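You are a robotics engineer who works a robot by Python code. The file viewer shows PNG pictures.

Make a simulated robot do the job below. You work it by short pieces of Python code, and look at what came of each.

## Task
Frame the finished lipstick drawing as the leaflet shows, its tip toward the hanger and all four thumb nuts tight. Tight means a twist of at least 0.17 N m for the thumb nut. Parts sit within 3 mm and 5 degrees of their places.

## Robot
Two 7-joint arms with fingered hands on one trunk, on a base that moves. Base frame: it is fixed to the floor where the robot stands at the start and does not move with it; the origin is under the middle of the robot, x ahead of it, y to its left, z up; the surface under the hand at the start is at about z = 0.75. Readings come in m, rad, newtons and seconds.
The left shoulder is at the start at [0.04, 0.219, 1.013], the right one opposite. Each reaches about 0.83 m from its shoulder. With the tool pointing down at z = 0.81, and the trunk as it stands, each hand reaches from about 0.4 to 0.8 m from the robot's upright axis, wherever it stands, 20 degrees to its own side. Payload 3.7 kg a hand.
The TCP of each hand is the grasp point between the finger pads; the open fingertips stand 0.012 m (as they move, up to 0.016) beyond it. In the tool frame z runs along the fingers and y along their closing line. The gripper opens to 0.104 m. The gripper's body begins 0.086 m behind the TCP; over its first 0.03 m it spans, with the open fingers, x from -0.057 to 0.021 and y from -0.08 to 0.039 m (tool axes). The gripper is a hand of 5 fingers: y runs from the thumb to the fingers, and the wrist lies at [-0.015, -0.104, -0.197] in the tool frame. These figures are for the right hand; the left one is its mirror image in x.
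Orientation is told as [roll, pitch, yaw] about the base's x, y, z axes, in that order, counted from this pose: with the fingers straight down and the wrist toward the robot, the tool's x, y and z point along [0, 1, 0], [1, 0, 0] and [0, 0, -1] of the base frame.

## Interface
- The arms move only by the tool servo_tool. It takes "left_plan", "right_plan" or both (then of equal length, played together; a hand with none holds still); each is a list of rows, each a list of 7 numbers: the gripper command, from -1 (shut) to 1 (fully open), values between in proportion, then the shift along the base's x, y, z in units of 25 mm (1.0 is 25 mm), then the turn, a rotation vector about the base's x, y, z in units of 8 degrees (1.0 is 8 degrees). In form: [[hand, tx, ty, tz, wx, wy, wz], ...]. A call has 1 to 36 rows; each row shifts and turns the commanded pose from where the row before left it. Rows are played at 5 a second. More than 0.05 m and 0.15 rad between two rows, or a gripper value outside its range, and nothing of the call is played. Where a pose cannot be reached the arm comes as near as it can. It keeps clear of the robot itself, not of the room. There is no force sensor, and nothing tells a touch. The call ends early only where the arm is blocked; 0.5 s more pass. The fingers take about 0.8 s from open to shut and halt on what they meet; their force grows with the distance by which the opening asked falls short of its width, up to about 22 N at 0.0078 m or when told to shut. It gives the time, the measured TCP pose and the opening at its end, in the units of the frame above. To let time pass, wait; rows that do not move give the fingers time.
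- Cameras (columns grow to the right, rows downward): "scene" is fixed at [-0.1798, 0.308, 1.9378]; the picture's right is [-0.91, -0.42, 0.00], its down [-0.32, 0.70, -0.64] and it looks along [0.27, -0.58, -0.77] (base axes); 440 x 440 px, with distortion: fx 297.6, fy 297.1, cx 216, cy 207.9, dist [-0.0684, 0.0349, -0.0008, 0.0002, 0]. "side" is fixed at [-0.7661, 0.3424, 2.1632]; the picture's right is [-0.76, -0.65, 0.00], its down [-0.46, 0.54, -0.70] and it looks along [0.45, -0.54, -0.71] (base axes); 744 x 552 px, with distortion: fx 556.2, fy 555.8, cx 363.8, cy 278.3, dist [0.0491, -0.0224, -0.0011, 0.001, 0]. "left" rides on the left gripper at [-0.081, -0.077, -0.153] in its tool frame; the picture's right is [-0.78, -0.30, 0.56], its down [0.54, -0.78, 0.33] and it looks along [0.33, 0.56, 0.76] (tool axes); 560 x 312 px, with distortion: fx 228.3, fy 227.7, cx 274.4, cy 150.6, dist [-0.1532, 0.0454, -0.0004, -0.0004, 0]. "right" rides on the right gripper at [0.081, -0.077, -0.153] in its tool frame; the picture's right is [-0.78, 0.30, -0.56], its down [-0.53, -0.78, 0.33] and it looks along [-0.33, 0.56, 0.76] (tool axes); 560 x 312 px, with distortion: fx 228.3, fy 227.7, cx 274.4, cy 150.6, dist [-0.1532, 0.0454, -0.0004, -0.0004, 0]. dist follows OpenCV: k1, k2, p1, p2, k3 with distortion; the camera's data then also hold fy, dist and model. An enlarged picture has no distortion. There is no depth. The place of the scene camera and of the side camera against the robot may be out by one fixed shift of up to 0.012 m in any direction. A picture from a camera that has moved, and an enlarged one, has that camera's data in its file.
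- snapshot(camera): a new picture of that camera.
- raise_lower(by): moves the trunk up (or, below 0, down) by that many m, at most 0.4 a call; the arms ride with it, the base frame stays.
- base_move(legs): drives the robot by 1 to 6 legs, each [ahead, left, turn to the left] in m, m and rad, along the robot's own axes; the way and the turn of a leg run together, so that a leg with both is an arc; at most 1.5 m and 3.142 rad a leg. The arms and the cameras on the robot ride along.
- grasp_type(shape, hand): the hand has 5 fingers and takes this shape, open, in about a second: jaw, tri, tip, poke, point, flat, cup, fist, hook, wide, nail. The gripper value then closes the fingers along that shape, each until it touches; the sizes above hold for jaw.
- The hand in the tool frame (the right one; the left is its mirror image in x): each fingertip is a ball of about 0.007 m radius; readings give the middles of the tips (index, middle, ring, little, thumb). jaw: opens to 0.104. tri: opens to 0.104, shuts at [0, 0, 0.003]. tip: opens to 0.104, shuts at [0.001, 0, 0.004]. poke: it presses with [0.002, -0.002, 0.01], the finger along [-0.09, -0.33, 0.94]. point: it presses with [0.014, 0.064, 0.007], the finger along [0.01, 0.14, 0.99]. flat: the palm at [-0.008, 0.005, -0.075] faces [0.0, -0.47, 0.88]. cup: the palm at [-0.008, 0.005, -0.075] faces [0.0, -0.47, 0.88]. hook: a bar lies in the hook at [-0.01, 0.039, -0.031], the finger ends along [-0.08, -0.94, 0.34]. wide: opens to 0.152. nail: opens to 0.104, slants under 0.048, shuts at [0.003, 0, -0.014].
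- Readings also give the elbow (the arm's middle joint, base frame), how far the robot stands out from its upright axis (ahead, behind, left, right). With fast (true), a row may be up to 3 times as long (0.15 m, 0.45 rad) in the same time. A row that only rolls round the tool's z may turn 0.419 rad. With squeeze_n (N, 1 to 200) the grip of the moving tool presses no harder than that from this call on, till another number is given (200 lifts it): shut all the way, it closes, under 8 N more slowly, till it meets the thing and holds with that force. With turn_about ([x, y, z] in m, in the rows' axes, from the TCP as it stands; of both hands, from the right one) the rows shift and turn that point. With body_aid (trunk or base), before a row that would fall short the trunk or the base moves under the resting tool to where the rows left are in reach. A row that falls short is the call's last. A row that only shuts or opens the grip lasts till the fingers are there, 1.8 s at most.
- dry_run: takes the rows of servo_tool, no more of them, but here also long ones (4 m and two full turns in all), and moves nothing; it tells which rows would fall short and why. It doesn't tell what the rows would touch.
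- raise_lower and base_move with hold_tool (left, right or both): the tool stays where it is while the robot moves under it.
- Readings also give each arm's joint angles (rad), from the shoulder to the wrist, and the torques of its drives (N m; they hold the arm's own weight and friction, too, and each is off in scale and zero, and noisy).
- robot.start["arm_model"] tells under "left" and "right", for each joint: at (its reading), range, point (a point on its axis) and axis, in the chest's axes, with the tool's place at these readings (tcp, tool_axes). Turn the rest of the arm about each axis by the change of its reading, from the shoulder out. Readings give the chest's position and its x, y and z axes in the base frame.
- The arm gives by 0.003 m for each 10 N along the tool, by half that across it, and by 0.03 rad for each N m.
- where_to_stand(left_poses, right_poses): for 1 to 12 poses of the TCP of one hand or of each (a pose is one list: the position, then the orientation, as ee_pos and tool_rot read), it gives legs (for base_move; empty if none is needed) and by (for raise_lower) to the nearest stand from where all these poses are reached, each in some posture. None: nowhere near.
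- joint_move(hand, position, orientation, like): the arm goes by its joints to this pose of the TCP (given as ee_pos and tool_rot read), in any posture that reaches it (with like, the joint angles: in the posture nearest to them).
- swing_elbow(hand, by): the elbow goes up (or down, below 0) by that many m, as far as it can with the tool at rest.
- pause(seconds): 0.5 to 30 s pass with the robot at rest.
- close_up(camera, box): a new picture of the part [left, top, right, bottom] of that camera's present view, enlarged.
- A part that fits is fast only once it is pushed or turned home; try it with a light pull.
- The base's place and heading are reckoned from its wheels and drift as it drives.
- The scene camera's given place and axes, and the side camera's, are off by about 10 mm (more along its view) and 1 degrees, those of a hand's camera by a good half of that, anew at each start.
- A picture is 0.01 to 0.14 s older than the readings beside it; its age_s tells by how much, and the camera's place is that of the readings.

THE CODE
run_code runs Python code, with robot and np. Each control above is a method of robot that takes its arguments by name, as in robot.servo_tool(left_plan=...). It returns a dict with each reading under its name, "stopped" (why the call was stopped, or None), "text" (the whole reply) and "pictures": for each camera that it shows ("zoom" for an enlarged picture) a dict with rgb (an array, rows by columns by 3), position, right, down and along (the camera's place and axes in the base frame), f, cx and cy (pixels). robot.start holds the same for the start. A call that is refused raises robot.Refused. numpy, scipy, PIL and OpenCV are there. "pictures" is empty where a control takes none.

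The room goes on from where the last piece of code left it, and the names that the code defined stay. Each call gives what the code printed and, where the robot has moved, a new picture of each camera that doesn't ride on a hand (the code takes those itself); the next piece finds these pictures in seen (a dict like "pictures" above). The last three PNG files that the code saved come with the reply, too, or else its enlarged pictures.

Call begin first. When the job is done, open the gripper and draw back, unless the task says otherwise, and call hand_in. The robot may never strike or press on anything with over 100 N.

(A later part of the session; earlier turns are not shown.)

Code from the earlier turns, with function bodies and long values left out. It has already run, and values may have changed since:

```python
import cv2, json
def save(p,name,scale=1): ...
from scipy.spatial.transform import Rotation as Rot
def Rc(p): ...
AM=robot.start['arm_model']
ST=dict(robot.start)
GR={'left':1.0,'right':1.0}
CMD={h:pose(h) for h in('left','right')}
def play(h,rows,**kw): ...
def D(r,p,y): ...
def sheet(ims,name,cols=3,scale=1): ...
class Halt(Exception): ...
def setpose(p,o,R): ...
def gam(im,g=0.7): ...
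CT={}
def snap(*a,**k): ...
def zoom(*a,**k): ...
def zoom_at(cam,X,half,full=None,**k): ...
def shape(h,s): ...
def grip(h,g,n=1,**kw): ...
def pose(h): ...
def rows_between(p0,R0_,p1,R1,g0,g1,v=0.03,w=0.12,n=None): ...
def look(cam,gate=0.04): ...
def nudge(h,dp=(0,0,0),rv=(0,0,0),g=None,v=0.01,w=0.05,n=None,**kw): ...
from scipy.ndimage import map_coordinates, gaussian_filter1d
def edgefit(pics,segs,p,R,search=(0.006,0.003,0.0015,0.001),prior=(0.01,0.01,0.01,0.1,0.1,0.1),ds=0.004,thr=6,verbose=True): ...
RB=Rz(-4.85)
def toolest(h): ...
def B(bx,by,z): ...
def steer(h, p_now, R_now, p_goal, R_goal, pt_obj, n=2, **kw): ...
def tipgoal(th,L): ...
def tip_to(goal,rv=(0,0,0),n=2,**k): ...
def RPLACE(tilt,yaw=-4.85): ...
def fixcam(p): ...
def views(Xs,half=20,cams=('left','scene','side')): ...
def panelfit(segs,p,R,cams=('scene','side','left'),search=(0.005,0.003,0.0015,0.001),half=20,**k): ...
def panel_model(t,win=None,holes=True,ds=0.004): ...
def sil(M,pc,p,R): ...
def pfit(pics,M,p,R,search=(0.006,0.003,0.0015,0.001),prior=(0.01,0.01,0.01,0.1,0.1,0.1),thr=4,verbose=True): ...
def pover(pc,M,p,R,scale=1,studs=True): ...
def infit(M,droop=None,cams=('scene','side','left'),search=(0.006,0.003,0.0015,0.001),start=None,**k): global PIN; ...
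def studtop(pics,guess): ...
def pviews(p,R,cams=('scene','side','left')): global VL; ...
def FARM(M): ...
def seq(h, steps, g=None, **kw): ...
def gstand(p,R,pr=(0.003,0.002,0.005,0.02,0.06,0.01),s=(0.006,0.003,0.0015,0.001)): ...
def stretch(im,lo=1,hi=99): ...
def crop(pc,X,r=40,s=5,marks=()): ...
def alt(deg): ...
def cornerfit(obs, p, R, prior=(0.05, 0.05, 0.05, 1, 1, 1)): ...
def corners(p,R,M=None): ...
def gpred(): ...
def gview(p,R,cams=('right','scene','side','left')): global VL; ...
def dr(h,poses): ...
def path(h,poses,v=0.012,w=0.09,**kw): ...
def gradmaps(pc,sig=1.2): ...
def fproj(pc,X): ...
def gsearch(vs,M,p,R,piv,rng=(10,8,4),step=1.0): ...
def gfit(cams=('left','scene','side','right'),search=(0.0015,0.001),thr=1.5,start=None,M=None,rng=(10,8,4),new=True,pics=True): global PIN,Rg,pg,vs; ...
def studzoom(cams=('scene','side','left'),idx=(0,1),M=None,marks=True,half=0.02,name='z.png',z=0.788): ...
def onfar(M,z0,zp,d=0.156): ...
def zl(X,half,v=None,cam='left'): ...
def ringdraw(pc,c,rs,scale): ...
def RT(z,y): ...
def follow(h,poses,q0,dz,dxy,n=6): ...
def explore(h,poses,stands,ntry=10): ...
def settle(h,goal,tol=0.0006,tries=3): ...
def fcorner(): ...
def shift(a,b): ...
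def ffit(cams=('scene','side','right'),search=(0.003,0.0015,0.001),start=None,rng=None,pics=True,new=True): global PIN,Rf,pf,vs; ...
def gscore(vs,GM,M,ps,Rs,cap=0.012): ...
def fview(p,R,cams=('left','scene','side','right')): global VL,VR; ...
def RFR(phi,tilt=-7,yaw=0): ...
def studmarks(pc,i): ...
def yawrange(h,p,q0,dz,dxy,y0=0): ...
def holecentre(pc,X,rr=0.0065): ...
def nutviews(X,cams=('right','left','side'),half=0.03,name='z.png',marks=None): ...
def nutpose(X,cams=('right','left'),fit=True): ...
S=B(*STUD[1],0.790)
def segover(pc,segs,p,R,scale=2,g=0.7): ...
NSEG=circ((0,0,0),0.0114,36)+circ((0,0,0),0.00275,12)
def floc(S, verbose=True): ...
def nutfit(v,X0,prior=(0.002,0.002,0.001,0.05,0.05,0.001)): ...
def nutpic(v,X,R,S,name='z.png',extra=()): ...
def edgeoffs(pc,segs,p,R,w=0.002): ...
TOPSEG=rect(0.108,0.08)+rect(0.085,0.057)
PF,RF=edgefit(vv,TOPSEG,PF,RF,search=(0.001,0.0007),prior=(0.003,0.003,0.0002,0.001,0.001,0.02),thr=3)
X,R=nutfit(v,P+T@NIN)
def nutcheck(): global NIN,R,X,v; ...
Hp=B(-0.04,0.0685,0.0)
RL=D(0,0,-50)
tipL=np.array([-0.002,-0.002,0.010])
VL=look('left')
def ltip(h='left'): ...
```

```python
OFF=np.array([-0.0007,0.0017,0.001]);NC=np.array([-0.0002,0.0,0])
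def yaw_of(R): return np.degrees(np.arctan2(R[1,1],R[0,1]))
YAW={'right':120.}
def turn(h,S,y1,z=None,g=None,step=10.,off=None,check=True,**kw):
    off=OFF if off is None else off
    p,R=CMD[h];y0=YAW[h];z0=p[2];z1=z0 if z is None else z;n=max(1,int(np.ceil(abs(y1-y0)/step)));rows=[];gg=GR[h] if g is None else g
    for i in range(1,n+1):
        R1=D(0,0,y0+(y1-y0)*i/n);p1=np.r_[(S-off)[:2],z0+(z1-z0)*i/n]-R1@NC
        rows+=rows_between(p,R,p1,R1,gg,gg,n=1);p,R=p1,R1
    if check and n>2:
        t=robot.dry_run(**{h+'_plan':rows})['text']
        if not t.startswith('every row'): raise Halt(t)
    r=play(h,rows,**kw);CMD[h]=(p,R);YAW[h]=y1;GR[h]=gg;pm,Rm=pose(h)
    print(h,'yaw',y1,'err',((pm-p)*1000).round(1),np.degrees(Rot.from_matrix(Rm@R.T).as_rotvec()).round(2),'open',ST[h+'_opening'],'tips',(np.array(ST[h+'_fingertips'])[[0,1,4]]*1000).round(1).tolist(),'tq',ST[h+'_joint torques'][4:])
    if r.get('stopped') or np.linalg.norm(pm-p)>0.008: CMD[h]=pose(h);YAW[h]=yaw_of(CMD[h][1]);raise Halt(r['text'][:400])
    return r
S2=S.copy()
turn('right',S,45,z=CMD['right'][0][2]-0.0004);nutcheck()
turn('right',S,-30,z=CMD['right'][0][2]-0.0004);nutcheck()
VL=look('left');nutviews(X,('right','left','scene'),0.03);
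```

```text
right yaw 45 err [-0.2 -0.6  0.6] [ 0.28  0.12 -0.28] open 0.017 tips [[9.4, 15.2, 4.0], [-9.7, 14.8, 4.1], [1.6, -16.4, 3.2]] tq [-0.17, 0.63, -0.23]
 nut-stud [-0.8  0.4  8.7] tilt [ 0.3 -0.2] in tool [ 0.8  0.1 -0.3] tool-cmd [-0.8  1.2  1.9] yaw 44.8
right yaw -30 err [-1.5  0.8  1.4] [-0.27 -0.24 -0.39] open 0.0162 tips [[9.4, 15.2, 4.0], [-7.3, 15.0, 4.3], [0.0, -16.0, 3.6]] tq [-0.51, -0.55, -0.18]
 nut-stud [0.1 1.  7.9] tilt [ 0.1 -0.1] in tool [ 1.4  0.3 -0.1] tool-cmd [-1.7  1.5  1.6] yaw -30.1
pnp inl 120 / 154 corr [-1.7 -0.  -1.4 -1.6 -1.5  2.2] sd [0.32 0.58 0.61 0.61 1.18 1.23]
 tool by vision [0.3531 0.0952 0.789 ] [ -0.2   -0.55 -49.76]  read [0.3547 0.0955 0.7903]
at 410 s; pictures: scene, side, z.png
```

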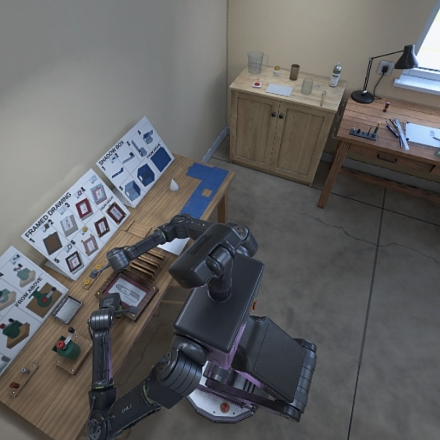

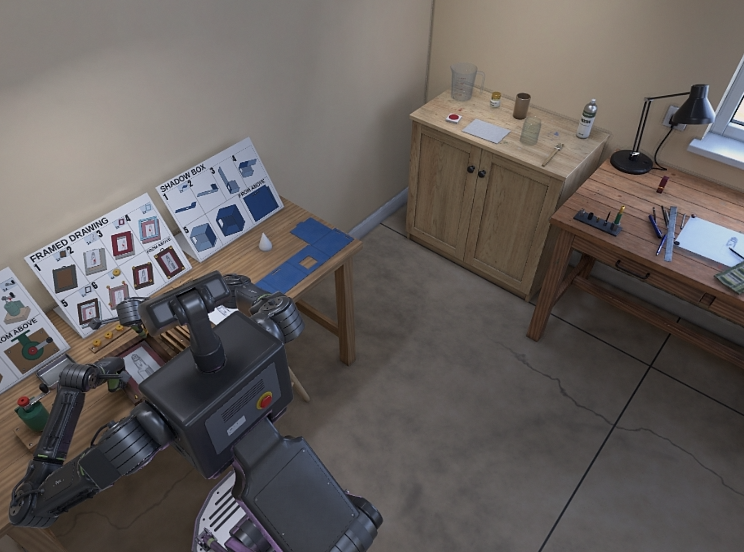

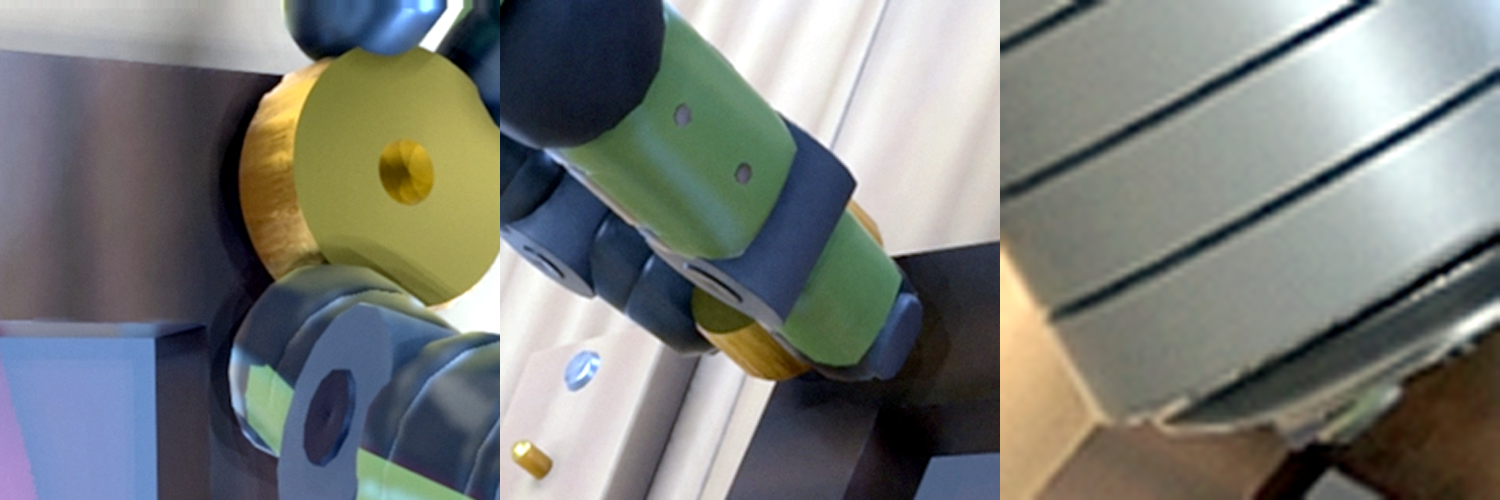

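```python
def nutz(S,z0,cam='left',v_=None,pic=None):
    zq=zl(np.r_[S[:2],z0],47,v_,cam)
    Xq,Rq=edgefit([zq],NSEG,np.r_[S[:2],z0],np.eye(3),search=(0.002,0.001,0.0005,0.0004),prior=(0.002,0.002,0.00001,0.0001,0.0001,0.0001),ds=0.001,thr=3,verbose=False)
    o=np.array(zq['position']);d=Xq-o;s=((S-o)[:2]@d[:2])/(d[:2]@d[:2]);Y=o+s*d
    print('  nut top above stud tip mm %.2f'%((Y[2]-0.79)*1000),'lateral',((Y-S)[:2]*1000).round(2))
    if pic: 
        ring=np.array([Y+[0.0114*np.cos(a),0.0114*np.sin(a),0] for a in np.arange(12)*np.pi/6])
        save({'rgb':crop({**zq,'rgb':gam(zq['rgb'],0.6)},Y,110,3,marks=[(ring,(0,255,0))])},pic)
    return Y[2]
grip('right',-0.33)
turn('right',S,20,step=15)
zn=nutz(S,0.798,pic='a.png')
turn('right',S,130,step=15)
grip('right',-1,squeeze_n=8)
turn('right',S,-30,z=CMD['right'][0][2]-0.0006);nutcheck()
grip('right',-0.33)
turn('right',S,20,step=15)
zn=nutz(S,zn,pic='b.png')
```

```text
right open 0.0341 [[0.0077, 0.0237, 0.004], [-0.0093, 0.0242, 0.0039], [-0.0251, -0.0064, -0.0571], [-0.0361, -0.008, -0.0621], [-0.0001, -0.0257, 0.0022]]
right yaw 20 err [-1.3 -0.3  2. ] [-0.09 -0.09 -0.09] open 0.0341 tips [[7.7, 23.7, 4.0], [-9.3, 24.2, 3.9], [-0.1, -25.7, 2.2]] tq [-0.51, 0.37, -0.1]
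  nut top above stud tip mm 8.10 lateral [0.24 0.34]
right yaw 130 err [-0.   0.1  2.6] [-0.02  0.21 -0.19] open 0.0341 tips [[7.7, 23.7, 4.0], [-9.3, 24.2, 3.9], [-0.1, -25.7, 2.2]] tq [0.94, -0.2, -0.12]
right open 0.0172 [[0.0083, 0.0151, 0.0037], [-0.0082, 0.0144, 0.0048], [-0.0243, -0.0075, -0.0607], [-0.036, -0.0065, -0.0667], [0.0014, -0.017, 0.0032]]
right yaw -30 err [-0.8 -0.2  1.2] [ 0.25 -0.14 -0.16] open 0.016 tips [[9.6, 14.7, 4.0], [-9.1, 12.8, 4.4], [1.4, -17.0, 3.2]] tq [-0.44, -0.39, -0.3]
 nut-stud [0.1 1.  7.3] tilt [-0.1 -0.2] in tool [ 1.6 -1.1 -0.1] tool-cmd [-0.5  0.6  1.6] yaw -30.1
right open 0.0345 [[0.0099, 0.0236, 0.0034], [-0.009, 0.024, 0.004], [-0.0249, -0.0067, -0.0561], [-0.0375, -0.0091, -0.0618], [0.001, -0.0262, 0.0031]]
right yaw 20 err [-0.9 -0.8  1.2] [-0.07  0.03 -0.03] open 0.0343 tips [[9.9, 23.6, 3.4], [-9.0, 24.0, 4.0], [-0.7, -24.9, 2.5]] tq [-0.46, 0.38, -0.15]
  nut top above stud tip mm 8.18 lateral [0.25 0.36]
at 424 s; pictures: scene, side, a.png, b.png
```

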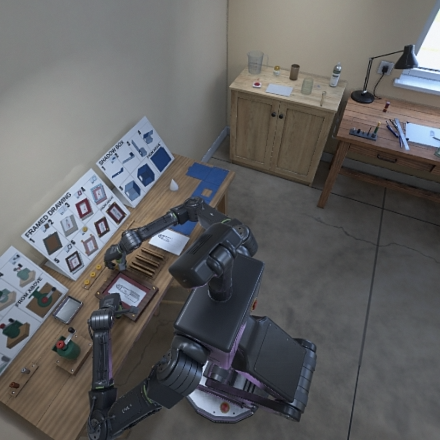

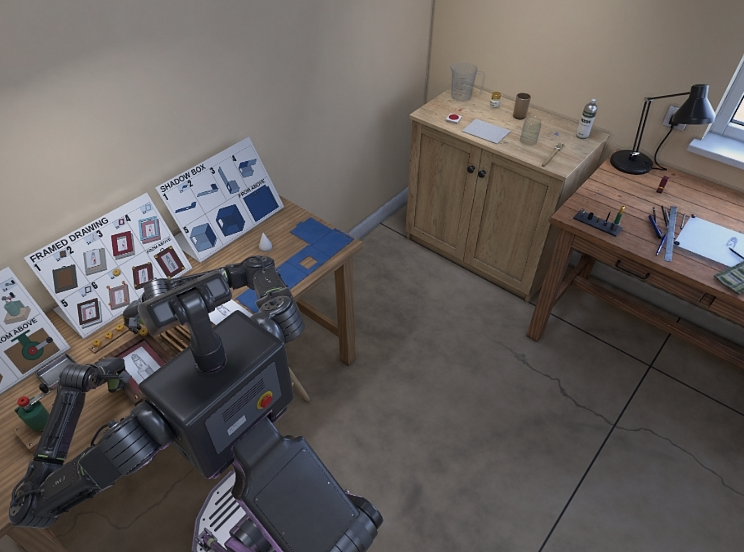

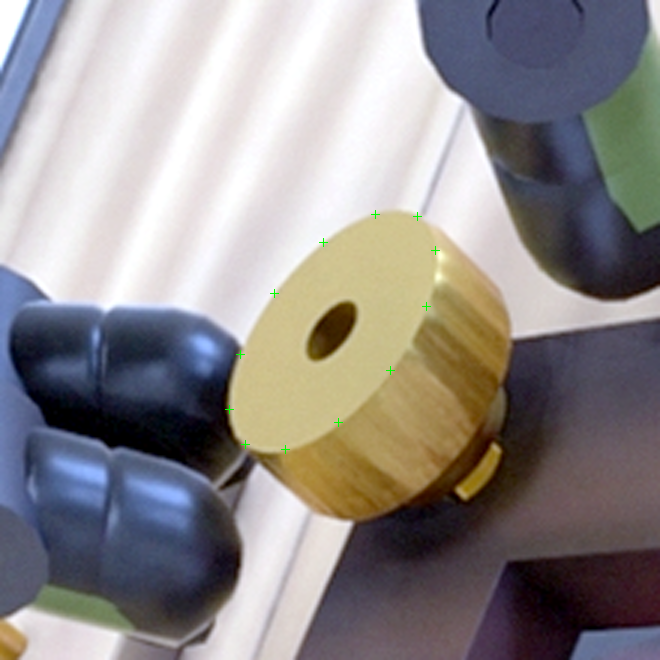

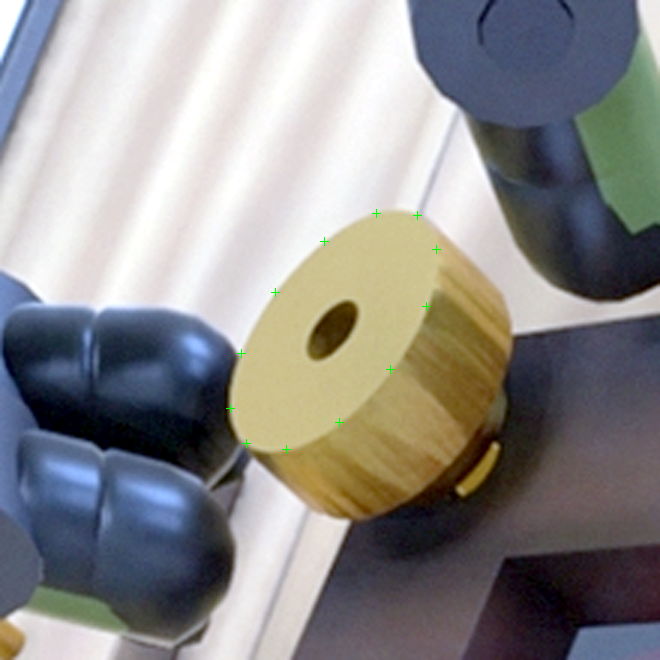

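```python
def floc(S,verbose=True,h='right'):
    f=snap(h);bx=[[90,0,400,175],[90,137,400,312]] if h=='right' else [[160,0,470,175],[160,137,470,312]]
    zz=[f,zoom(h,bx[0]),zoom(h,bx[1]),zoom_at(h,S[None],47,full=f)]
    o,C=np.array(f['position']),Rc(f)
    for z in zz: setpose(z,o,C)
    p,R=edgefit(zz,TOPSEG,PF,RF,search=(0.003,0.0015,0.001,0.0007),prior=(0.003,0.003,0.002,0.002,0.002,0.003),thr=3,verbose=False)
    Q=RF@R.T;o2=PF+Q@(o-p);C2=Q@C
    for z in zz: setpose(z,o2,C2)
    T=C2@CT[h][1].T;P=o2-T@CT[h][0]
    if verbose: print(' floc tool',P,'minus cmd mm',((P-CMD[h][0])*1000).round(1),'rot',np.degrees(Rot.from_matrix(Q).as_rotvec()).round(2))
    return dict(full=f,zz=zz,tool=(P,T))
SHOTS=[]
def nutz(S,z0,cam='left'):
    v_=floc(np.r_[S[:2],z0-0.008],False,cam);zq=v_['zz'][3]
    Xq,Rq=edgefit([zq],NSEG,np.r_[S[:2],z0],np.eye(3),search=(0.002,0.001,0.0005,0.0004),prior=(0.002,0.002,0.00001,0.0001,0.0001,0.0001),ds=0.001,thr=3,verbose=False)
    o=np.array(zq['position']);d=Xq-o;s=((S-o)[:2]@d[:2])/(d[:2]@d[:2]);Y=o+s*d
    print('  nut top above stud tip mm %.2f'%((Y[2]-0.79)*1000),'lateral',((Y-S)[:2]*1000).round(2))
    r=min(150,int(0.02*zq['f']/((Y-o)@Rc(zq)[:,2])));SHOTS.append(cv2.resize(crop({**zq,'rgb':gam(zq['rgb'],0.6)},Y-[0,0,0.008],r,200/r),(400,400)))
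    return Y[2]
def stroke(S,ya,yb,yv,sq=8,dz=-0.0004,h='right',cam='left',step=10):
    global zn
    turn(h,S,ya,step=15);grip(h,-1,squeeze_n=sq)
    turn(h,S,yb,z=CMD[h][0][2]+dz,step=step)
    grip(h,-0.33);turn(h,S,yv,step=15);zn=nutz(S,zn,cam)
zn=nutz(S,zn)
for i in range(3): stroke(S,130,-30,20)
sheet(SHOTS,'z.png',4)
```

```text
nut top above stud tip mm 6.23 lateral [0.29 0.41]
right yaw 130 err [-1.   0.6  2.5] [0.29 0.1  0.04] open 0.0343 tips [[9.9, 23.6, 3.4], [-9.0, 24.0, 4.0], [-0.7, -24.9, 2.5]] tq [0.86, -0.12, -0.12]
right open 0.017 [[0.0091, 0.0138, 0.0038], [-0.0087, 0.0143, 0.0042], [-0.0256, -0.0069, -0.0603], [-0.0359, -0.0077, -0.0659], [0.0, -0.0166, 0.0028]]
right yaw -30 err [-0.5  1.4  1.3] [-0.04 -0.31 -0.33] open 0.0166 tips [[9.2, 15.4, 3.9], [-9.4, 14.8, 2.9], [-0.9, -17.6, 4.1]] tq [-1.31, -0.76, -0.19]
right open 0.035 [[0.009, 0.0253, 0.0047], [-0.0093, 0.0238, 0.0033], [-0.0249, -0.0074, -0.0562], [-0.0362, -0.0082, -0.0635], [0.0, -0.0264, 0.003]]
right yaw 20 err [-0.9  0.4  3.4] [ 0.2  -0.05  0.03] open 0.0346 tips [[9.0, 25.3, 4.7], [-9.3, 23.8, 3.3], [0.5, -25.3, 2.9]] tq [-0.41, 0.41, -0.18]
  nut top above stud tip mm 5.89 lateral [0.29 0.41]
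right yaw 130 err [-0.9  0.5  0.3] [0.26 0.22 0.21] open 0.0346 tips [[9.0, 25.3, 4.7], [-9.3, 23.8, 3.3], [0.5, -25.3, 2.9]] tq [0.87, -0.19, -0.09]
right open 0.0213 [[0.0074, 0.0147, 0.0043], [-0.0092, 0.0166, 0.0028], [-0.0249, -0.0071, -0.0556], [-0.0359, -0.0071, -0.0623], [-0.0004, -0.0178, 0.0022]]
right yaw -30 err [-1.3  1.   2.3] [-0.09 -0.15 -0.33] open 0.0184 tips [[9.0, 13.5, 4.1], [-8.6, 14.1, 2.8], [-1.0, -16.7, 2.9]] tq [-0.42, -0.71, -0.21]
right open 0.0352 [[0.008, 0.0241, 0.0041], [-0.0094, 0.0242, 0.0041], [-0.0247, -0.0056, -0.0563], [-0.0372, -0.008, -0.063], [-0.001, -0.0247, 0.0033]]
right yaw 20 err [-0.3 -0.2  1.8] [ 0.04 -0.29  0.09] open 0.0352 tips [[8.0, 24.1, 4.1], [-9.4, 24.2, 4.1], [-1.0, -24.7, 3.3]] tq [-0.41, 0.46, -0.12]
  nut top above stud tip mm 5.49 lateral [0.3  0.43]
right yaw 130 err [-0.1  0.2  1.9] [ 0.27  0.3  -0.08] open 0.0352 tips [[8.0, 24.1, 4.1], [-9.4, 24.2, 4.1], [-1.0, -24.7, 3.3]] tq [0.86, -0.14, -0.13]
right open 0.018 [[0.0093, 0.0138, 0.0036], [-0.0091, 0.0149, 0.0048], [-0.0249, -0.0079, -0.0572], [-0.0361, -0.0093, -0.0643], [-0.0001, -0.018, 0.0036]]
right yaw -30 err [-0.4  1.6  2.9] [ 0.06 -0.23 -0.05] open 0.0165 tips [[7.7, 13.8, 4.1], [-8.9, 13.7, 4.0], [-0.1, -18.0, 3.6]] tq [-0.36, -0.39, -0.13]
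right open 0.0355 [[0.0083, 0.0236, 0.0038], [-0.0089, 0.0246, 0.0043], [-0.0251, -0.0076, -0.0584], [-0.0362, -0.0082, -0.0637], [0.0008, -0.0254, 0.0032]]
right yaw 20 err [-0.7  1.2  2.9] [ 0.24 -0.16  0.2 ] open 0.035 tips [[8.3, 23.6, 3.8], [-8.9, 24.6, 4.3], [0.1, -24.7, 2.9]] tq [-0.42, 0.5, -0.13]
  nut top above stud tip mm 5.11 lateral [0.32 0.45]
at 453 s; pictures: scene, side, z.png
```

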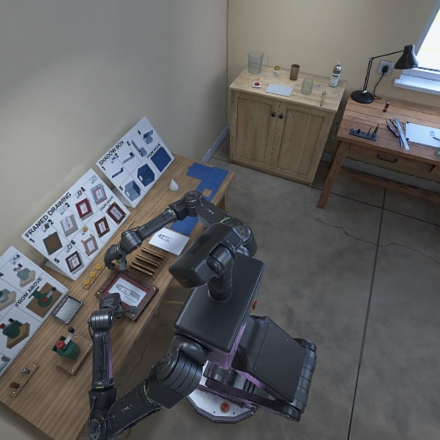

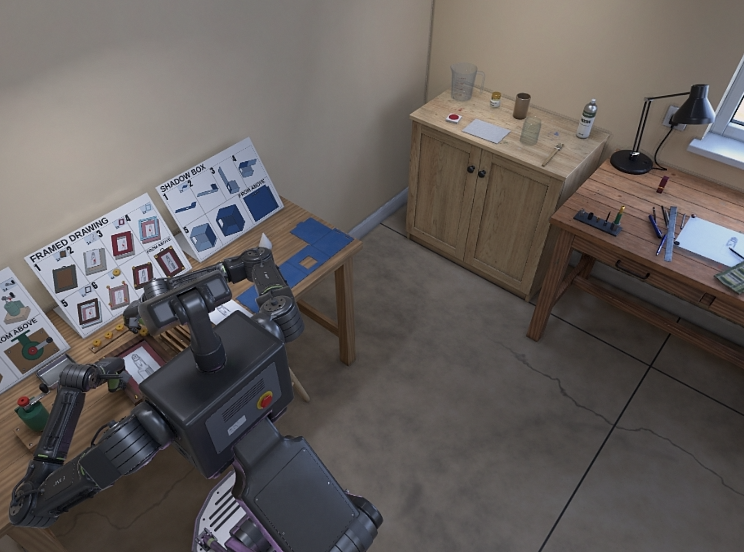

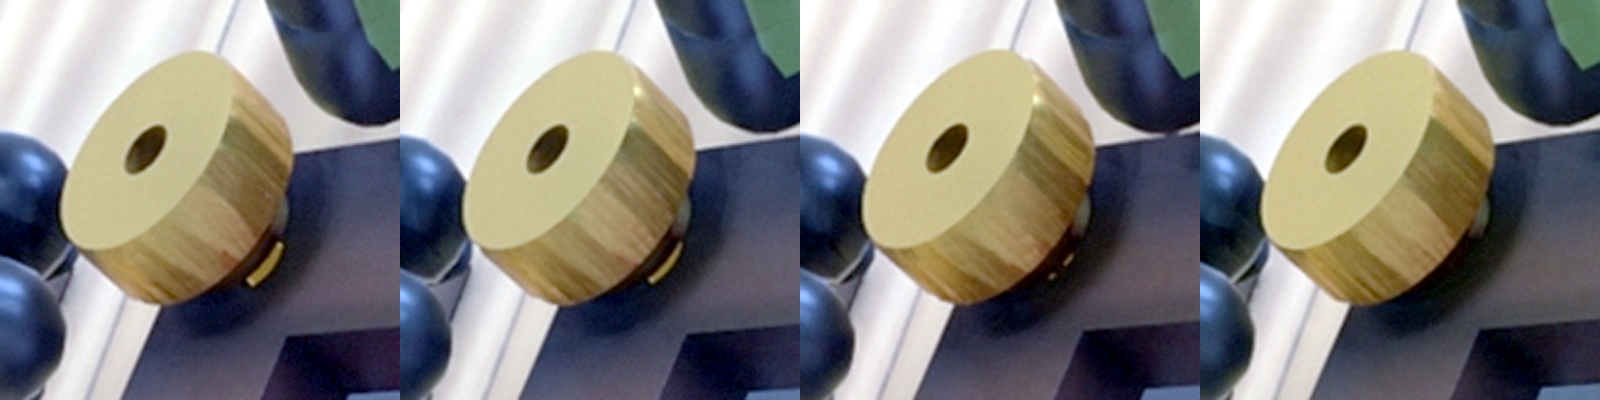

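```python
import io,contextlib
def qstroke(*a,**k):
    buf=io.StringIO()
    try:
        with contextlib.redirect_stdout(buf): stroke(*a,**k)
    except Exception:
        print(buf.getvalue());raise
    L=buf.getvalue().strip().split('\n');print(L[2]);print(L[-1])
print(CMD['right'][0],pose('right')[0])
for i in range(7):
    z0=zn;qstroke(S,130,-30,20,dz=-0.0002 if CMD['right'][0][2]>0.7938 else 0)
    if z0-zn<0.00025: break
sheet(SHOTS[-4:],'z.png',4)
```

```text
[ 0.4746 -0.0569  0.7944] [ 0.4739 -0.0557  0.7973]
right yaw -30 err [0.5 0.2 2.5] [ 0.11 -0.26 -0.28] open 0.0157 tips [[8.2, 14.1, 3.9], [-7.6, 14.1, 3.9], [-0.9, -18.8, 2.5]] tq [-0.24, -0.26, -0.15]
  nut top above stud tip mm 4.76 lateral [0.32 0.45]
right yaw -30 err [0.6 0.8 4. ] [ 0.16 -0.29 -0.16] open 0.0155 tips [[8.5, 12.2, 4.5], [-9.8, 13.4, 4.1], [0.4, -18.1, 3.9]] tq [-0.21, 0.03, -0.21]
  nut top above stud tip mm 4.46 lateral [0.3  0.43]
right yaw -30 err [-1.3  0.3  2.2] [ 0.17 -0.16 -0.28] open 0.0175 tips [[8.3, 14.3, 3.1], [-9.6, 14.0, 3.8], [0.1, -17.1, 3.4]] tq [-0.68, -0.41, -0.24]
  nut top above stud tip mm 4.07 lateral [0.3  0.44]
right yaw 130 err [-0.9  0.8  4.1] [0.06 0.28 0.09] open 0.035 tips [[8.4, 23.8, 3.4], [-9.3, 24.0, 4.1], [0.8, -25.2, 3.4]] tq [0.85, -0.33, -0.22]
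right open 0.0163 [[0.0078, 0.0139, 0.004], [-0.0093, 0.0145, 0.0037], [-0.0249, -0.0068, -0.057], [-0.0363, -0.008, -0.0636], [0.0001, -0.0181, 0.0025]]
right yaw -30 err [ 1.  -0.7 11.5] [ 0.27 -1.02 -0.5 ] open 0.0076 tips [[7.7, 7.3, 2.2], [-8.6, 6.7, 2.0], [1.0, -5.3, 1.0]] tq [0.74, -0.19, -0.34]

Traceback (most recent call last):
  File "code148", line 11, in <module>
    z0=zn;qstroke(S,130,-30,20,dz=-0.0002 if CMD['right'][0][2]>0.7938 else 0)
          ~~~~~~~^^^^^^^^^^^^^^^^^^^^^^^^^^^^^^^^^^^^^^^^^^^^^^^^^^^^^^^^^^^^^
  File "code148", line 5, in qstroke
    with contextlib.redirect_stdout(buf): stroke(*a,**k)
                                          ~~~~~~^^^^^^^^
  File "code147", line 23, in stroke
    turn(h,S,yb,z=CMD[h][0][2]+dz,step=step)
    ~~~~^^^^^^^^^^^^^^^^^^^^^^^^^^^^^^^^^^^^
  File "code145", line 15, in turn
    if r.get('stopped') or np.linalg.norm(pm-p)>0.008: CMD[h]=pose(h);YAW[h]=yaw_of(CMD[h][1]);raise Halt(r['text'][:400])
                                                                                               ^^^^^^^^^^^^^^^^^^^^^^^^^^^
Halt: time_s: 490.9
left_ee_pos: [0.3555, 0.0951, 0.7888]
left_tool_rot: [-0.003, -0.008, -0.875]
left_opening: 0.0
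left_shape: poke
left_fingertips: [[-0.0022, -0.0019, 0.0021], [0.0088, -0.0029, -0.047], [0.0246, -0.0063, -0.055], [0.0369, -0.0081, -0.061], [-0.0063, -0.0046, -0.0408]]
left_joint angles: [0.663, 0.705, -0.803, 2.114, 0.927, -1.295, 0.157]
left_joint torques: [8.84, 4.21, 1.83, 2.81, -
at 491 s; pictures: scene, side, 2159_zoom.png, 2160_zoom.png, 2161_zoom.png
```

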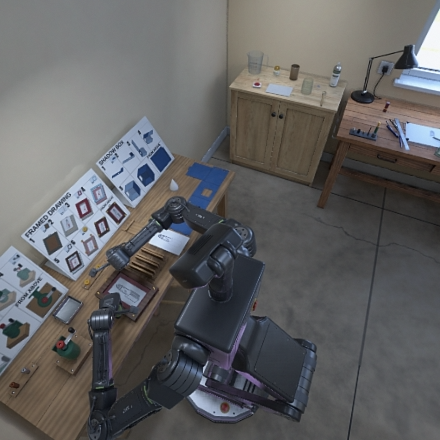

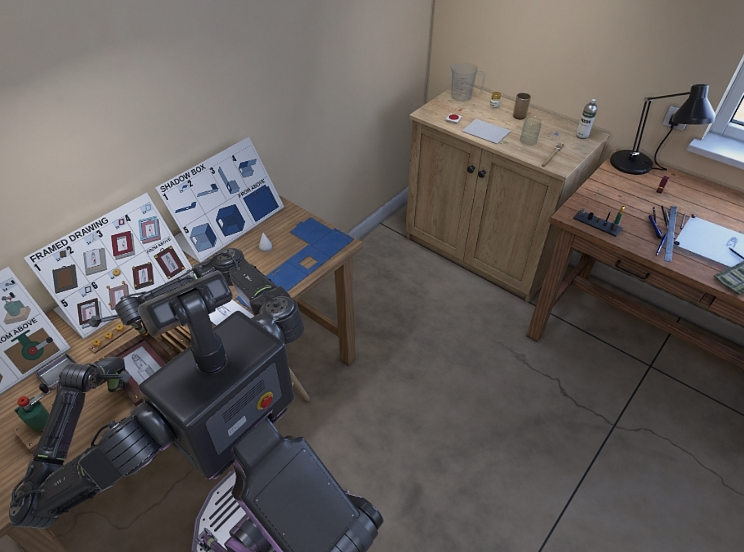

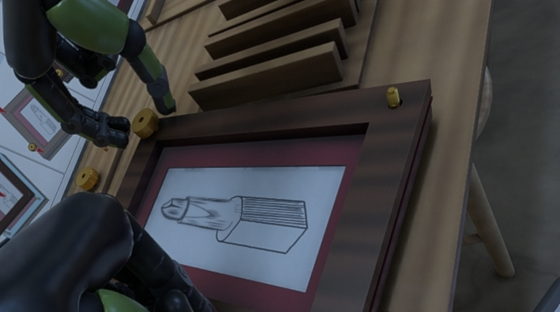

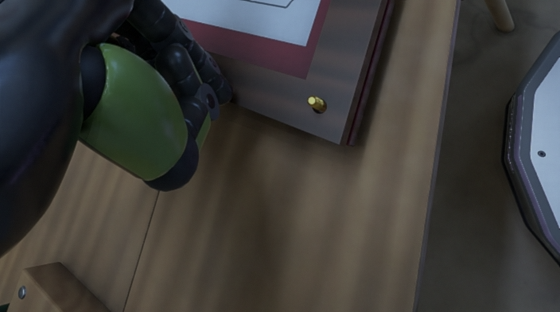

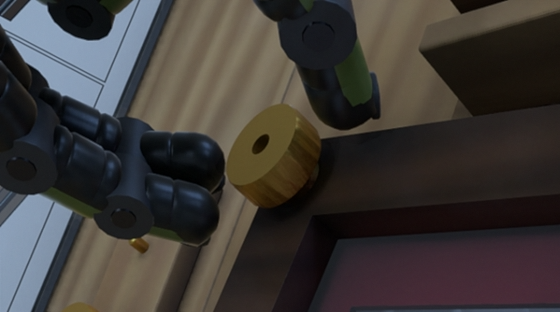

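```python
nudge('right',(0,0,0.006),v=0.003)
grip('right',-0.33)
turn('right',S,20,step=15)
zn=nutz(S,zn)
nutcheck()
sheet(SHOTS[-4:],'z.png',4)
VL=look('left');vv=[zl(corners(B(0,0,0.78),RB),40),zoom_at('scene',corners(B(0,0,0.78),RB),20),zoom_at('side',corners(B(0,0,0.78),RB),20)]
p,R=edgefit(vv[1:],TOPSEG,PF,RF,search=(0.002,0.001,0.0007),prior=(0.003,0.003,0.0002,0.001,0.001,0.02),thr=3);print(p-PF)
save(vv[0],'a.png',2)
```

```text
right at [ 0.4768 -0.0578  0.804 ] err mm [ 1.  -0.2 -7.1] deg [-0.46  0.47 -0.18] open 0.0018 elbow [0.2825, -0.2921, 1.0177]
right open 0.0344 [[0.0094, 0.0244, 0.004], [-0.0088, 0.0249, 0.0039], [-0.025, -0.0069, -0.0561], [-0.0364, -0.0079, -0.0623], [-0.0002, -0.0263, 0.0026]]
right yaw 20 err [-2.2  1.6 -7.2] [-0.64  0.25  0.49] open 0.0345 tips [[9.4, 24.4, 4.0], [-8.8, 24.9, 3.9], [-0.2, -26.3, 2.6]] tq [-0.53, 0.22, -0.11]
  nut top above stud tip mm 3.59 lateral [0.56 0.79]
 nut-stud [-3.   2.8 14.6] tilt [-0.1 -0. ] in tool [ 1.7 -1.3  0. ] tool-cmd [-1.8  3.2 -6.5] yaw 20.5
pnp inl 112 / 148 corr [-2.  -0.1 -2.   0.3 -2.8  2.3] sd [0.33 0.6  0.7  0.73 1.27 1.25]
 tool by vision [0.3519 0.0954 0.7908] [  0.03  -0.38 -49.78]  read [0.353  0.0967 0.7918]
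fit [0.384  0.0204 0.7805] rpy [ 0.06  0.06 -4.69] inl 227 / 467 sd [0.09 0.07 0.14 0.86 0.53 0.7 ]
[-0.0004 -0.0002  0.0002]
at 496 s; pictures: scene, side, z.png, a.png
```

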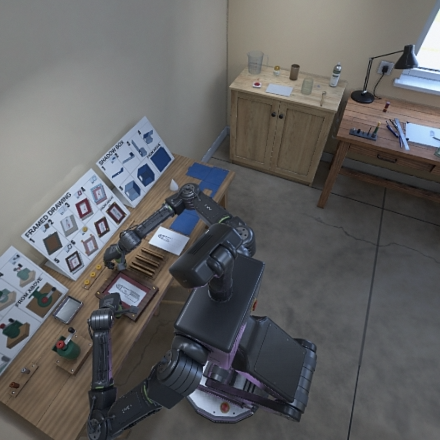

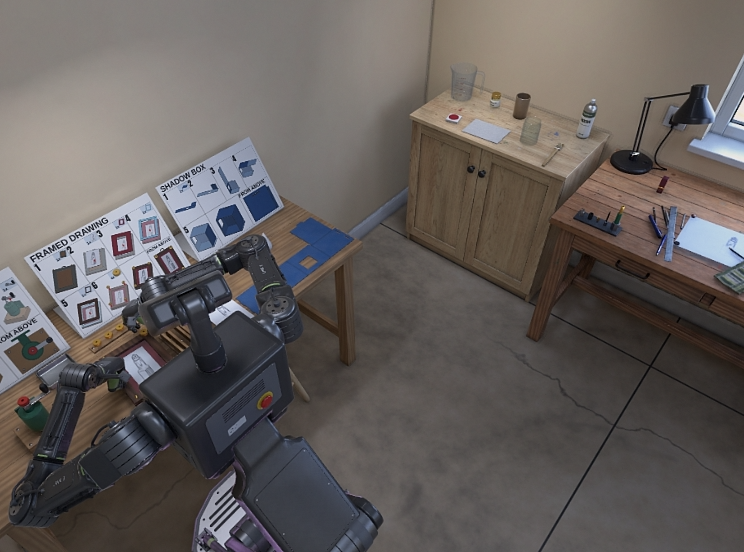

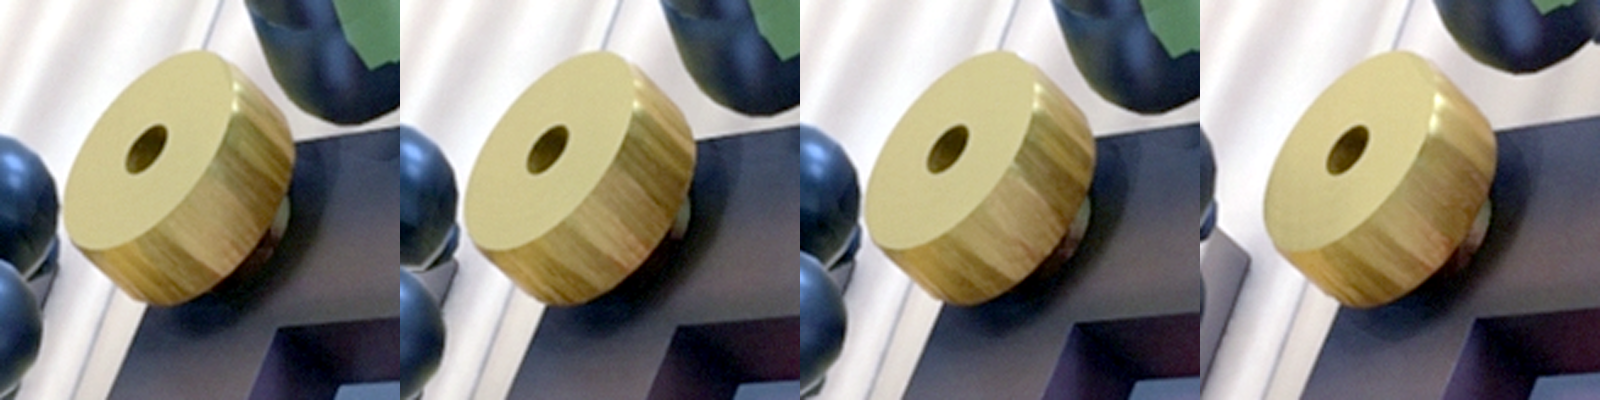

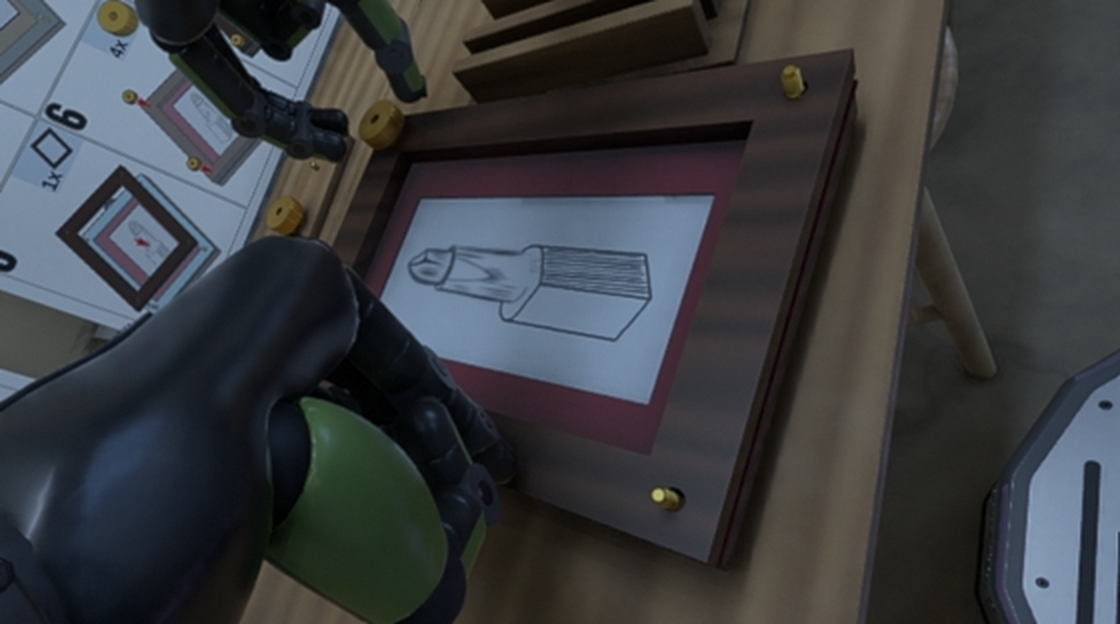

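```python
def unwrap(zq,Y):
    o=np.array(zq['position']);a0=np.degrees(np.arctan2(*(o-Y)[[1,0]]));A=np.arange(np.round(a0)-55,np.round(a0)+55,0.25);Z=np.linspace(-0.0015,-0.0075,25)
    G=np.stack(np.broadcast_arrays(Y[0]+0.0115*np.cos(np.radians(A))[None],Y[1]+0.0115*np.sin(np.radians(A))[None],Y[2]+Z[:,None]),-1)
    uv=fproj(zq,G);im=np.asarray(zq['rgb']).astype(np.float32);c=np.stack([map_coordinates(im[...,k],[uv[...,1],uv[...,0]],order=1) for k in range(3)],-1)
    ok=(c[...,0]>1.25*c[...,2]+3);L=np.log(c[...,:2].sum(-1)+10);L=cv2.GaussianBlur(L,(0,0),1.5)-cv2.GaussianBlur(L,(0,0),sigmaX=14,sigmaY=1.5)
    ok=cv2.erode(ok.astype(np.uint8),np.ones((3,25),np.uint8))>0
    return A,np.clip(L,-0.06,0.06)*ok,ok,c
def nutrot(u0,u1,rng=(-45,10)):
    A0,L0,m0,_=u0;A1,L1,m1,_=u1;ds=np.arange(rng[0],rng[1],0.25);cs=[]
    for d in ds:
        k=int(round((A0[0]+d-A1[0])/0.25));i0=max(0,-k);i1=min(len(A0),len(A1)-k)
        if i1-i0<100: cs.append(0);continue
        a=L0[:,i0:i1];b=L1[:,i0+k:i1+k];m=m0[:,i0:i1]&m1[:,i0+k:i1+k]
        cs.append((a*b*m).sum()/np.sqrt((a*a*m).sum()*(b*b*m).sum()+1e-9) if m.sum()>800 else 0)
    cs=np.array(cs);j=cs.argmax();oth=cs[np.abs(ds-ds[j])>4].max();return ds[j],round(cs[j],2),round(oth,2)
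def recenter(S,ztool,h='right',tries=2):
    global OFF
    for i in range(tries):
        w=floc(S+[0,0,0.004],False,h);P,T=w['tool'];e=np.r_[S[:2],ztool]-T@NC-P
        if np.abs(e).max()<0.0006: break
        nudge(h,e,quiet=True,v=0.004)
    OFF=np.r_[S[:2],ztool]-CMD[h][1]@NC-CMD[h][0];print('  recenter last err',(e*1000).round(1),'off',(OFF*1000).round(1))
def nutgrab(S,ztop,h='right'):
    w=floc(S+[0,0,0.004],False,h);zq=w['zz'][3]
    Xq,_=edgefit([zq],NSEG,np.r_[S[:2],ztop],np.eye(3),search=(0.002,0.001,0.0005,0.0004),prior=(0.002,0.002,0.0005,0.0001,0.0001,0.0001),ds=0.001,thr=3,verbose=False)
    return w,Xq,unwrap(zq,Xq)
# reseat the steadying finger
nudge('left',(0,0,0.008),v=0.004,quiet=True);t,P=ltip();g_=B(-0.04,0.066,0);nudge('left',np.r_[(g_-t)[:2],0],quiet=True,v=0.004);nudge('left',(0,0,-0.008),v=0.003);print(ltip()[0],g_)
CMD['right']=pose('right');YAW['right']=yaw_of(CMD['right'][1])
recenter(S,0.800);turn('right',S,120,step=15);recenter(S,0.7942,tries=3)
grip('right',-1,squeeze_n=12)
w,Xq,u0=nutgrab(S,0.7945);print(Xq,w['tool'][0],ST['right_joint torques'][6]);US=[u0]
for i in range(4):
    turn('right',S,YAW['right']-15,step=7.5);w,Xq,u1=nutgrab(S,Xq[2]);print('   nut turned',nutrot(u0,u1,(-25,8)),'nut',((Xq-S)*1000).round(1),'tool z',w['tool'][0][2].round(4));u0=u1;US.append(u1)
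save({'rgb':np.vstack([cv2.resize(np.clip(u[1]*2000+128,0,255).astype(np.uint8),None,fx=2,fy=3)[...,None].repeat(3,2) for u in US])},'a.png');save({'rgb':gam(w['zz'][3]['rgb'],0.7)},'b.png',2)
```

```text
left at [0.3472 0.0943 0.7905] err mm [ 0.8 -3.3  4.3] deg [-0.28 -0.38  0.07] open 0.0 elbow [0.1426, 0.4156, 0.8889]
[0.344  0.0923 0.7895] [0.3507 0.0885 0.    ]
  recenter last err [ 0.7  1.4 -1.6] off [-0.3  0.2  2.3]
right yaw 120 err [ 0.6 -0.4 -0.8] [-0.05 -0.03 -0.05] open 0.0345 tips [[9.4, 24.4, 4.0], [-8.8, 24.9, 3.9], [-0.2, -26.3, 2.6]] tq [0.88, -0.16, -0.2]
  recenter last err [0.6 0.2 0.3] off [0.3 2.6 0.3]
right open 0.0149 [[0.0086, 0.014, 0.0044], [-0.009, 0.0154, 0.0038], [-0.0249, -0.0067, -0.0602], [-0.037, -0.0074, -0.0654], [-0.0007, -0.0158, 0.003]]
[ 0.4739 -0.0542  0.7948] [ 0.4737 -0.0549  0.7938] -0.2
right yaw 105 err [ 1.  -0.3 -0.2] [ 0.    0.   -0.17] open 0.0149 tips [[8.6, 14.0, 4.4], [-9.0, 15.4, 3.8], [-1.5, -15.9, 3.3]] tq [0.69, 0.41, -0.24]
   nut turned (np.float64(-11.0), np.float32(0.73), np.float32(0.31)) nut [-0.1  0.9  5.1] tool z 0.7938
right yaw 90 err [ 0.2  0.8 -0.6] [ 0.06 -0.06  0.1 ] open 0.0144 tips [[8.6, 14.0, 4.4], [-9.0, 15.4, 3.8], [-0.1, -16.4, 3.1]] tq [0.59, 0.55, -0.14]
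   nut turned (np.float64(-14.75), np.float32(0.79), np.float32(0.36)) nut [-0.2  0.8  5.3] tool z 0.7942
right yaw 75 err [2.6 1.6 9.2] [ 0.4  -0.7  -0.14] open 0.0138 tips [[8.0, 10.1, 2.9], [-9.1, 11.7, 3.3], [0.0, -7.8, 0.6]] tq [0.15, -0.83, -0.16]
Traceback (most recent call last):
  File "code150", line 34, in <module>
    turn('right',S,YAW['right']-15,step=7.5);w,Xq,u1=nutgrab(S,Xq[2]);print('   nut turned',nutrot(u0,u1,(-25,8)),'nut',((Xq-S)*1000).round(1),'tool z',w['tool'][0][2].round(4));u0=u1;US.append(u1)
    ~~~~^^^^^^^^^^^^^^^^^^^^^^^^^^^^^^^^^^^^
  File "code145", line 15, in turn
    if r.get('stopped') or np.linalg.norm(pm-p)>0.008: CMD[h]=pose(h);YAW[h]=yaw_of(CMD[h][1]);raise Halt(r['text'][:400])
                                                                                               ^^^^^^^^^^^^^^^^^^^^^^^^^^^
Halt: time_s: 508.9
left_ee_pos: [0.3496, 0.0936, 0.7911]
left_tool_rot: [0.002, -0.007, -0.87]
left_opening: 0.0
left_shape: poke
left_fingertips: [[-0.0035, -0.002, 0.0024], [0.0088, -0.0029, -0.047], [0.0246, -0.0063, -0.055], [0.0369, -0.0081, -0.061], [-0.006, -0.0034, -0.0407]]
left_joint angles: [0.66, 0.71, -0.803, 2.142, 0.918, -1.309, 0.178]
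left_joint torques: [8.55, 4.15, 2.06, 3.16, 0.04, -
at 509 s; pictures: scene, side, 2238_zoom.png, 2239_zoom.png, 2240_zoom.png
```

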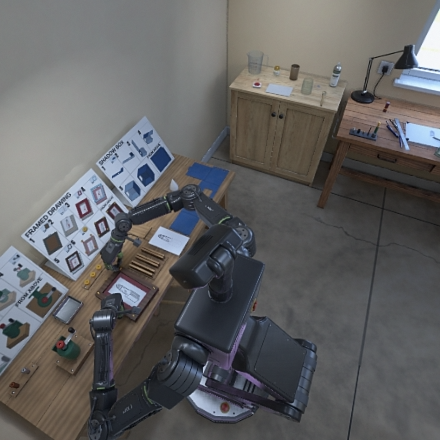

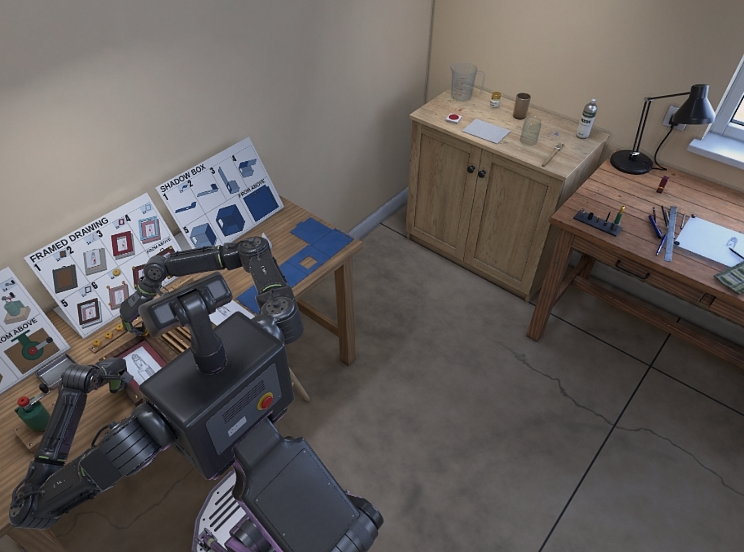

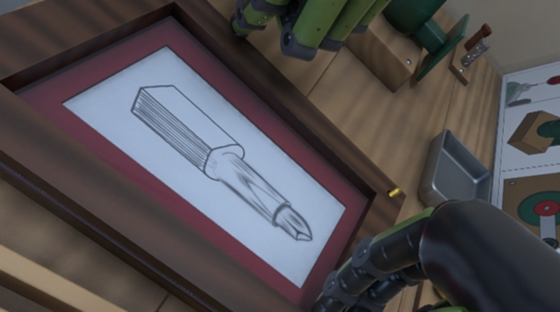

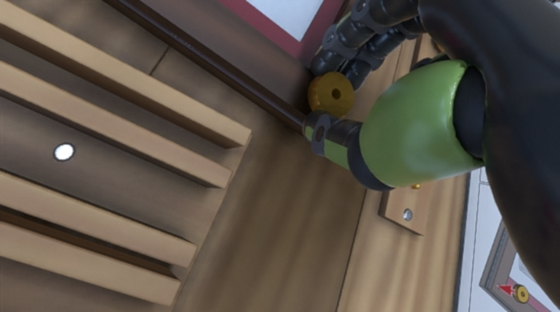

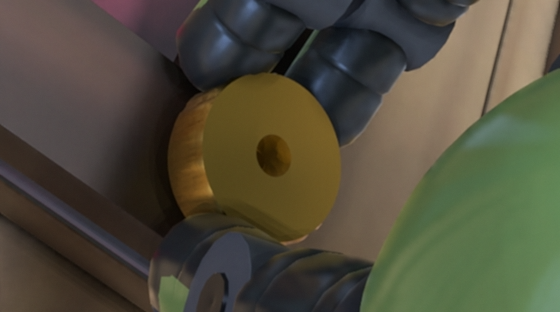

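```python
print({k:ST[k] for k in ST if k.startswith('right') or 'trunk' in k or 'chest' in k})
r=play('right',[[-1,0,0,0.2,0,0,0]]*2);grip('right',-0.33)
print(r['text'])
CMD['right']=pose('right');YAW['right']=yaw_of(CMD['right'][1]);print(CMD['right'][0],YAW)
print(np.array(AM['right']['range']).T)
```

```text
{'right_ee_pos': [0.4782, -0.0579, 0.8031], 'right_tool_rot': [-0.01, -0.01, 1.303], 'right_opening': 0.0138, 'right_shape': 'tri', 'right_fingertips': [[0.008, 0.0101, 0.0029], [-0.0091, 0.0117, 0.0033], [-0.0249, -0.0041, -0.0661], [-0.0378, -0.0052, -0.0702], [0.0, -0.0078, 0.0006]], 'right_joint angles': [1.4, 0.567, -1.552, 1.41, 1.778, -0.897, -0.588], 'right_joint torques': [7.97, 0.09, 1.19, 1.15, 0.15, -0.83, -0.16], 'right_elbow': [0.2545, -0.3702, 1.0289], 'trunk travel left (down, up)': [-0.316, 0.155], 'chest position': [-0.0608, 0.0006, 1.0768], 'chest axes': [[1.0, 0.0036, 0.0], [-0.0036, 1.0, -0.0003], [0.0, 0.0003, 1.0]], "right joints allow a turn about the tool's z of": [3.491, -1.222], 'right hand out of reach, approached as far as the arm can': 'row 1 (row 1: joint 7 at its end (1 is at the shoulder); short by 0.003 m and 0.035 rad)'}
right open 0.0361 [[0.009, 0.0252, 0.0038], [-0.0096, 0.0255, 0.0037], [-0.0248, -0.0069, -0.0562], [-0.0359, -0.0083, -0.0618], [0.0003, -0.0257, 0.0033]]
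time_s: 512.8
left_ee_pos: [0.35, 0.0933, 0.7911]
left_tool_rot: [-0.002, -0.006, -0.875]
left_opening: 0.0
left_shape: poke
left_fingertips: [[-0.0033, 0.0, 0.0031], [0.0088, -0.0029, -0.047], [0.0246, -0.0063, -0.055], [0.0369, -0.0081, -0.061], [-0.006, -0.0034, -0.0407]]
left_joint angles: [0.661, 0.71, -0.803, 2.143, 0.918, -1.309, 0.18]
left_joint torques: [7.96, 5.18, 1.76, 3.12, -0.05, -0.29, 0.15]
left_elbow: [0.1399, 0.4153, 0.8845]
right_ee_pos: [0.4751, -0.06, 0.8049]
right_tool_rot: [0.001, -0.004, 1.308]
right_opening: 0.0071
right_shape: tri
right_fingertips: [[0.008, 0.0101, 0.0029], [-0.0088, 0.0046, 0.0005], [-0.0261, -0.0035, -0.0651], [-0.0373, -0.0061, -0.0693], [0.0022, -0.0009, -0.0009]]
right_joint angles: [1.403, 0.569, -1.55, 1.417, 1.78, -0.909, -0.581]
right_joint torques: [16.27, 1.69, 5.45, 0.63, -0.12, -0.02, -0.26]
right_elbow: [0.2564, -0.3737, 1.0302]
right joints allow a turn about the tool's z of: [3.491, -1.222]
trunk travel left (down, up): [-0.316, 0.155]
robot x, y, heading: [-0.0586, 0.0036, 0.004]
stands out: [0.602, 0.392, 0.491, 0.44]
chest position: [-0.0587, 0.0013, 1.0766]
chest axes: [[1.0, 0.0038, -0.0012], [-0.0038, 1.0, -0.0004], [0.0012, 0.0004, 1.0]]
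[ 0.4736 -0.0595  0.804 ] {'right': np.float64(75.14665877294055)}
[[-1.1519 -0.4014 -2.5656  0.0349 -2.8623 -2.0071 -3.002 ]
 [ 2.9671  2.5656  2.5656  2.5133  2.8623  2.0071  3.002 ]]
at 514 s; pictures: scene, side
```

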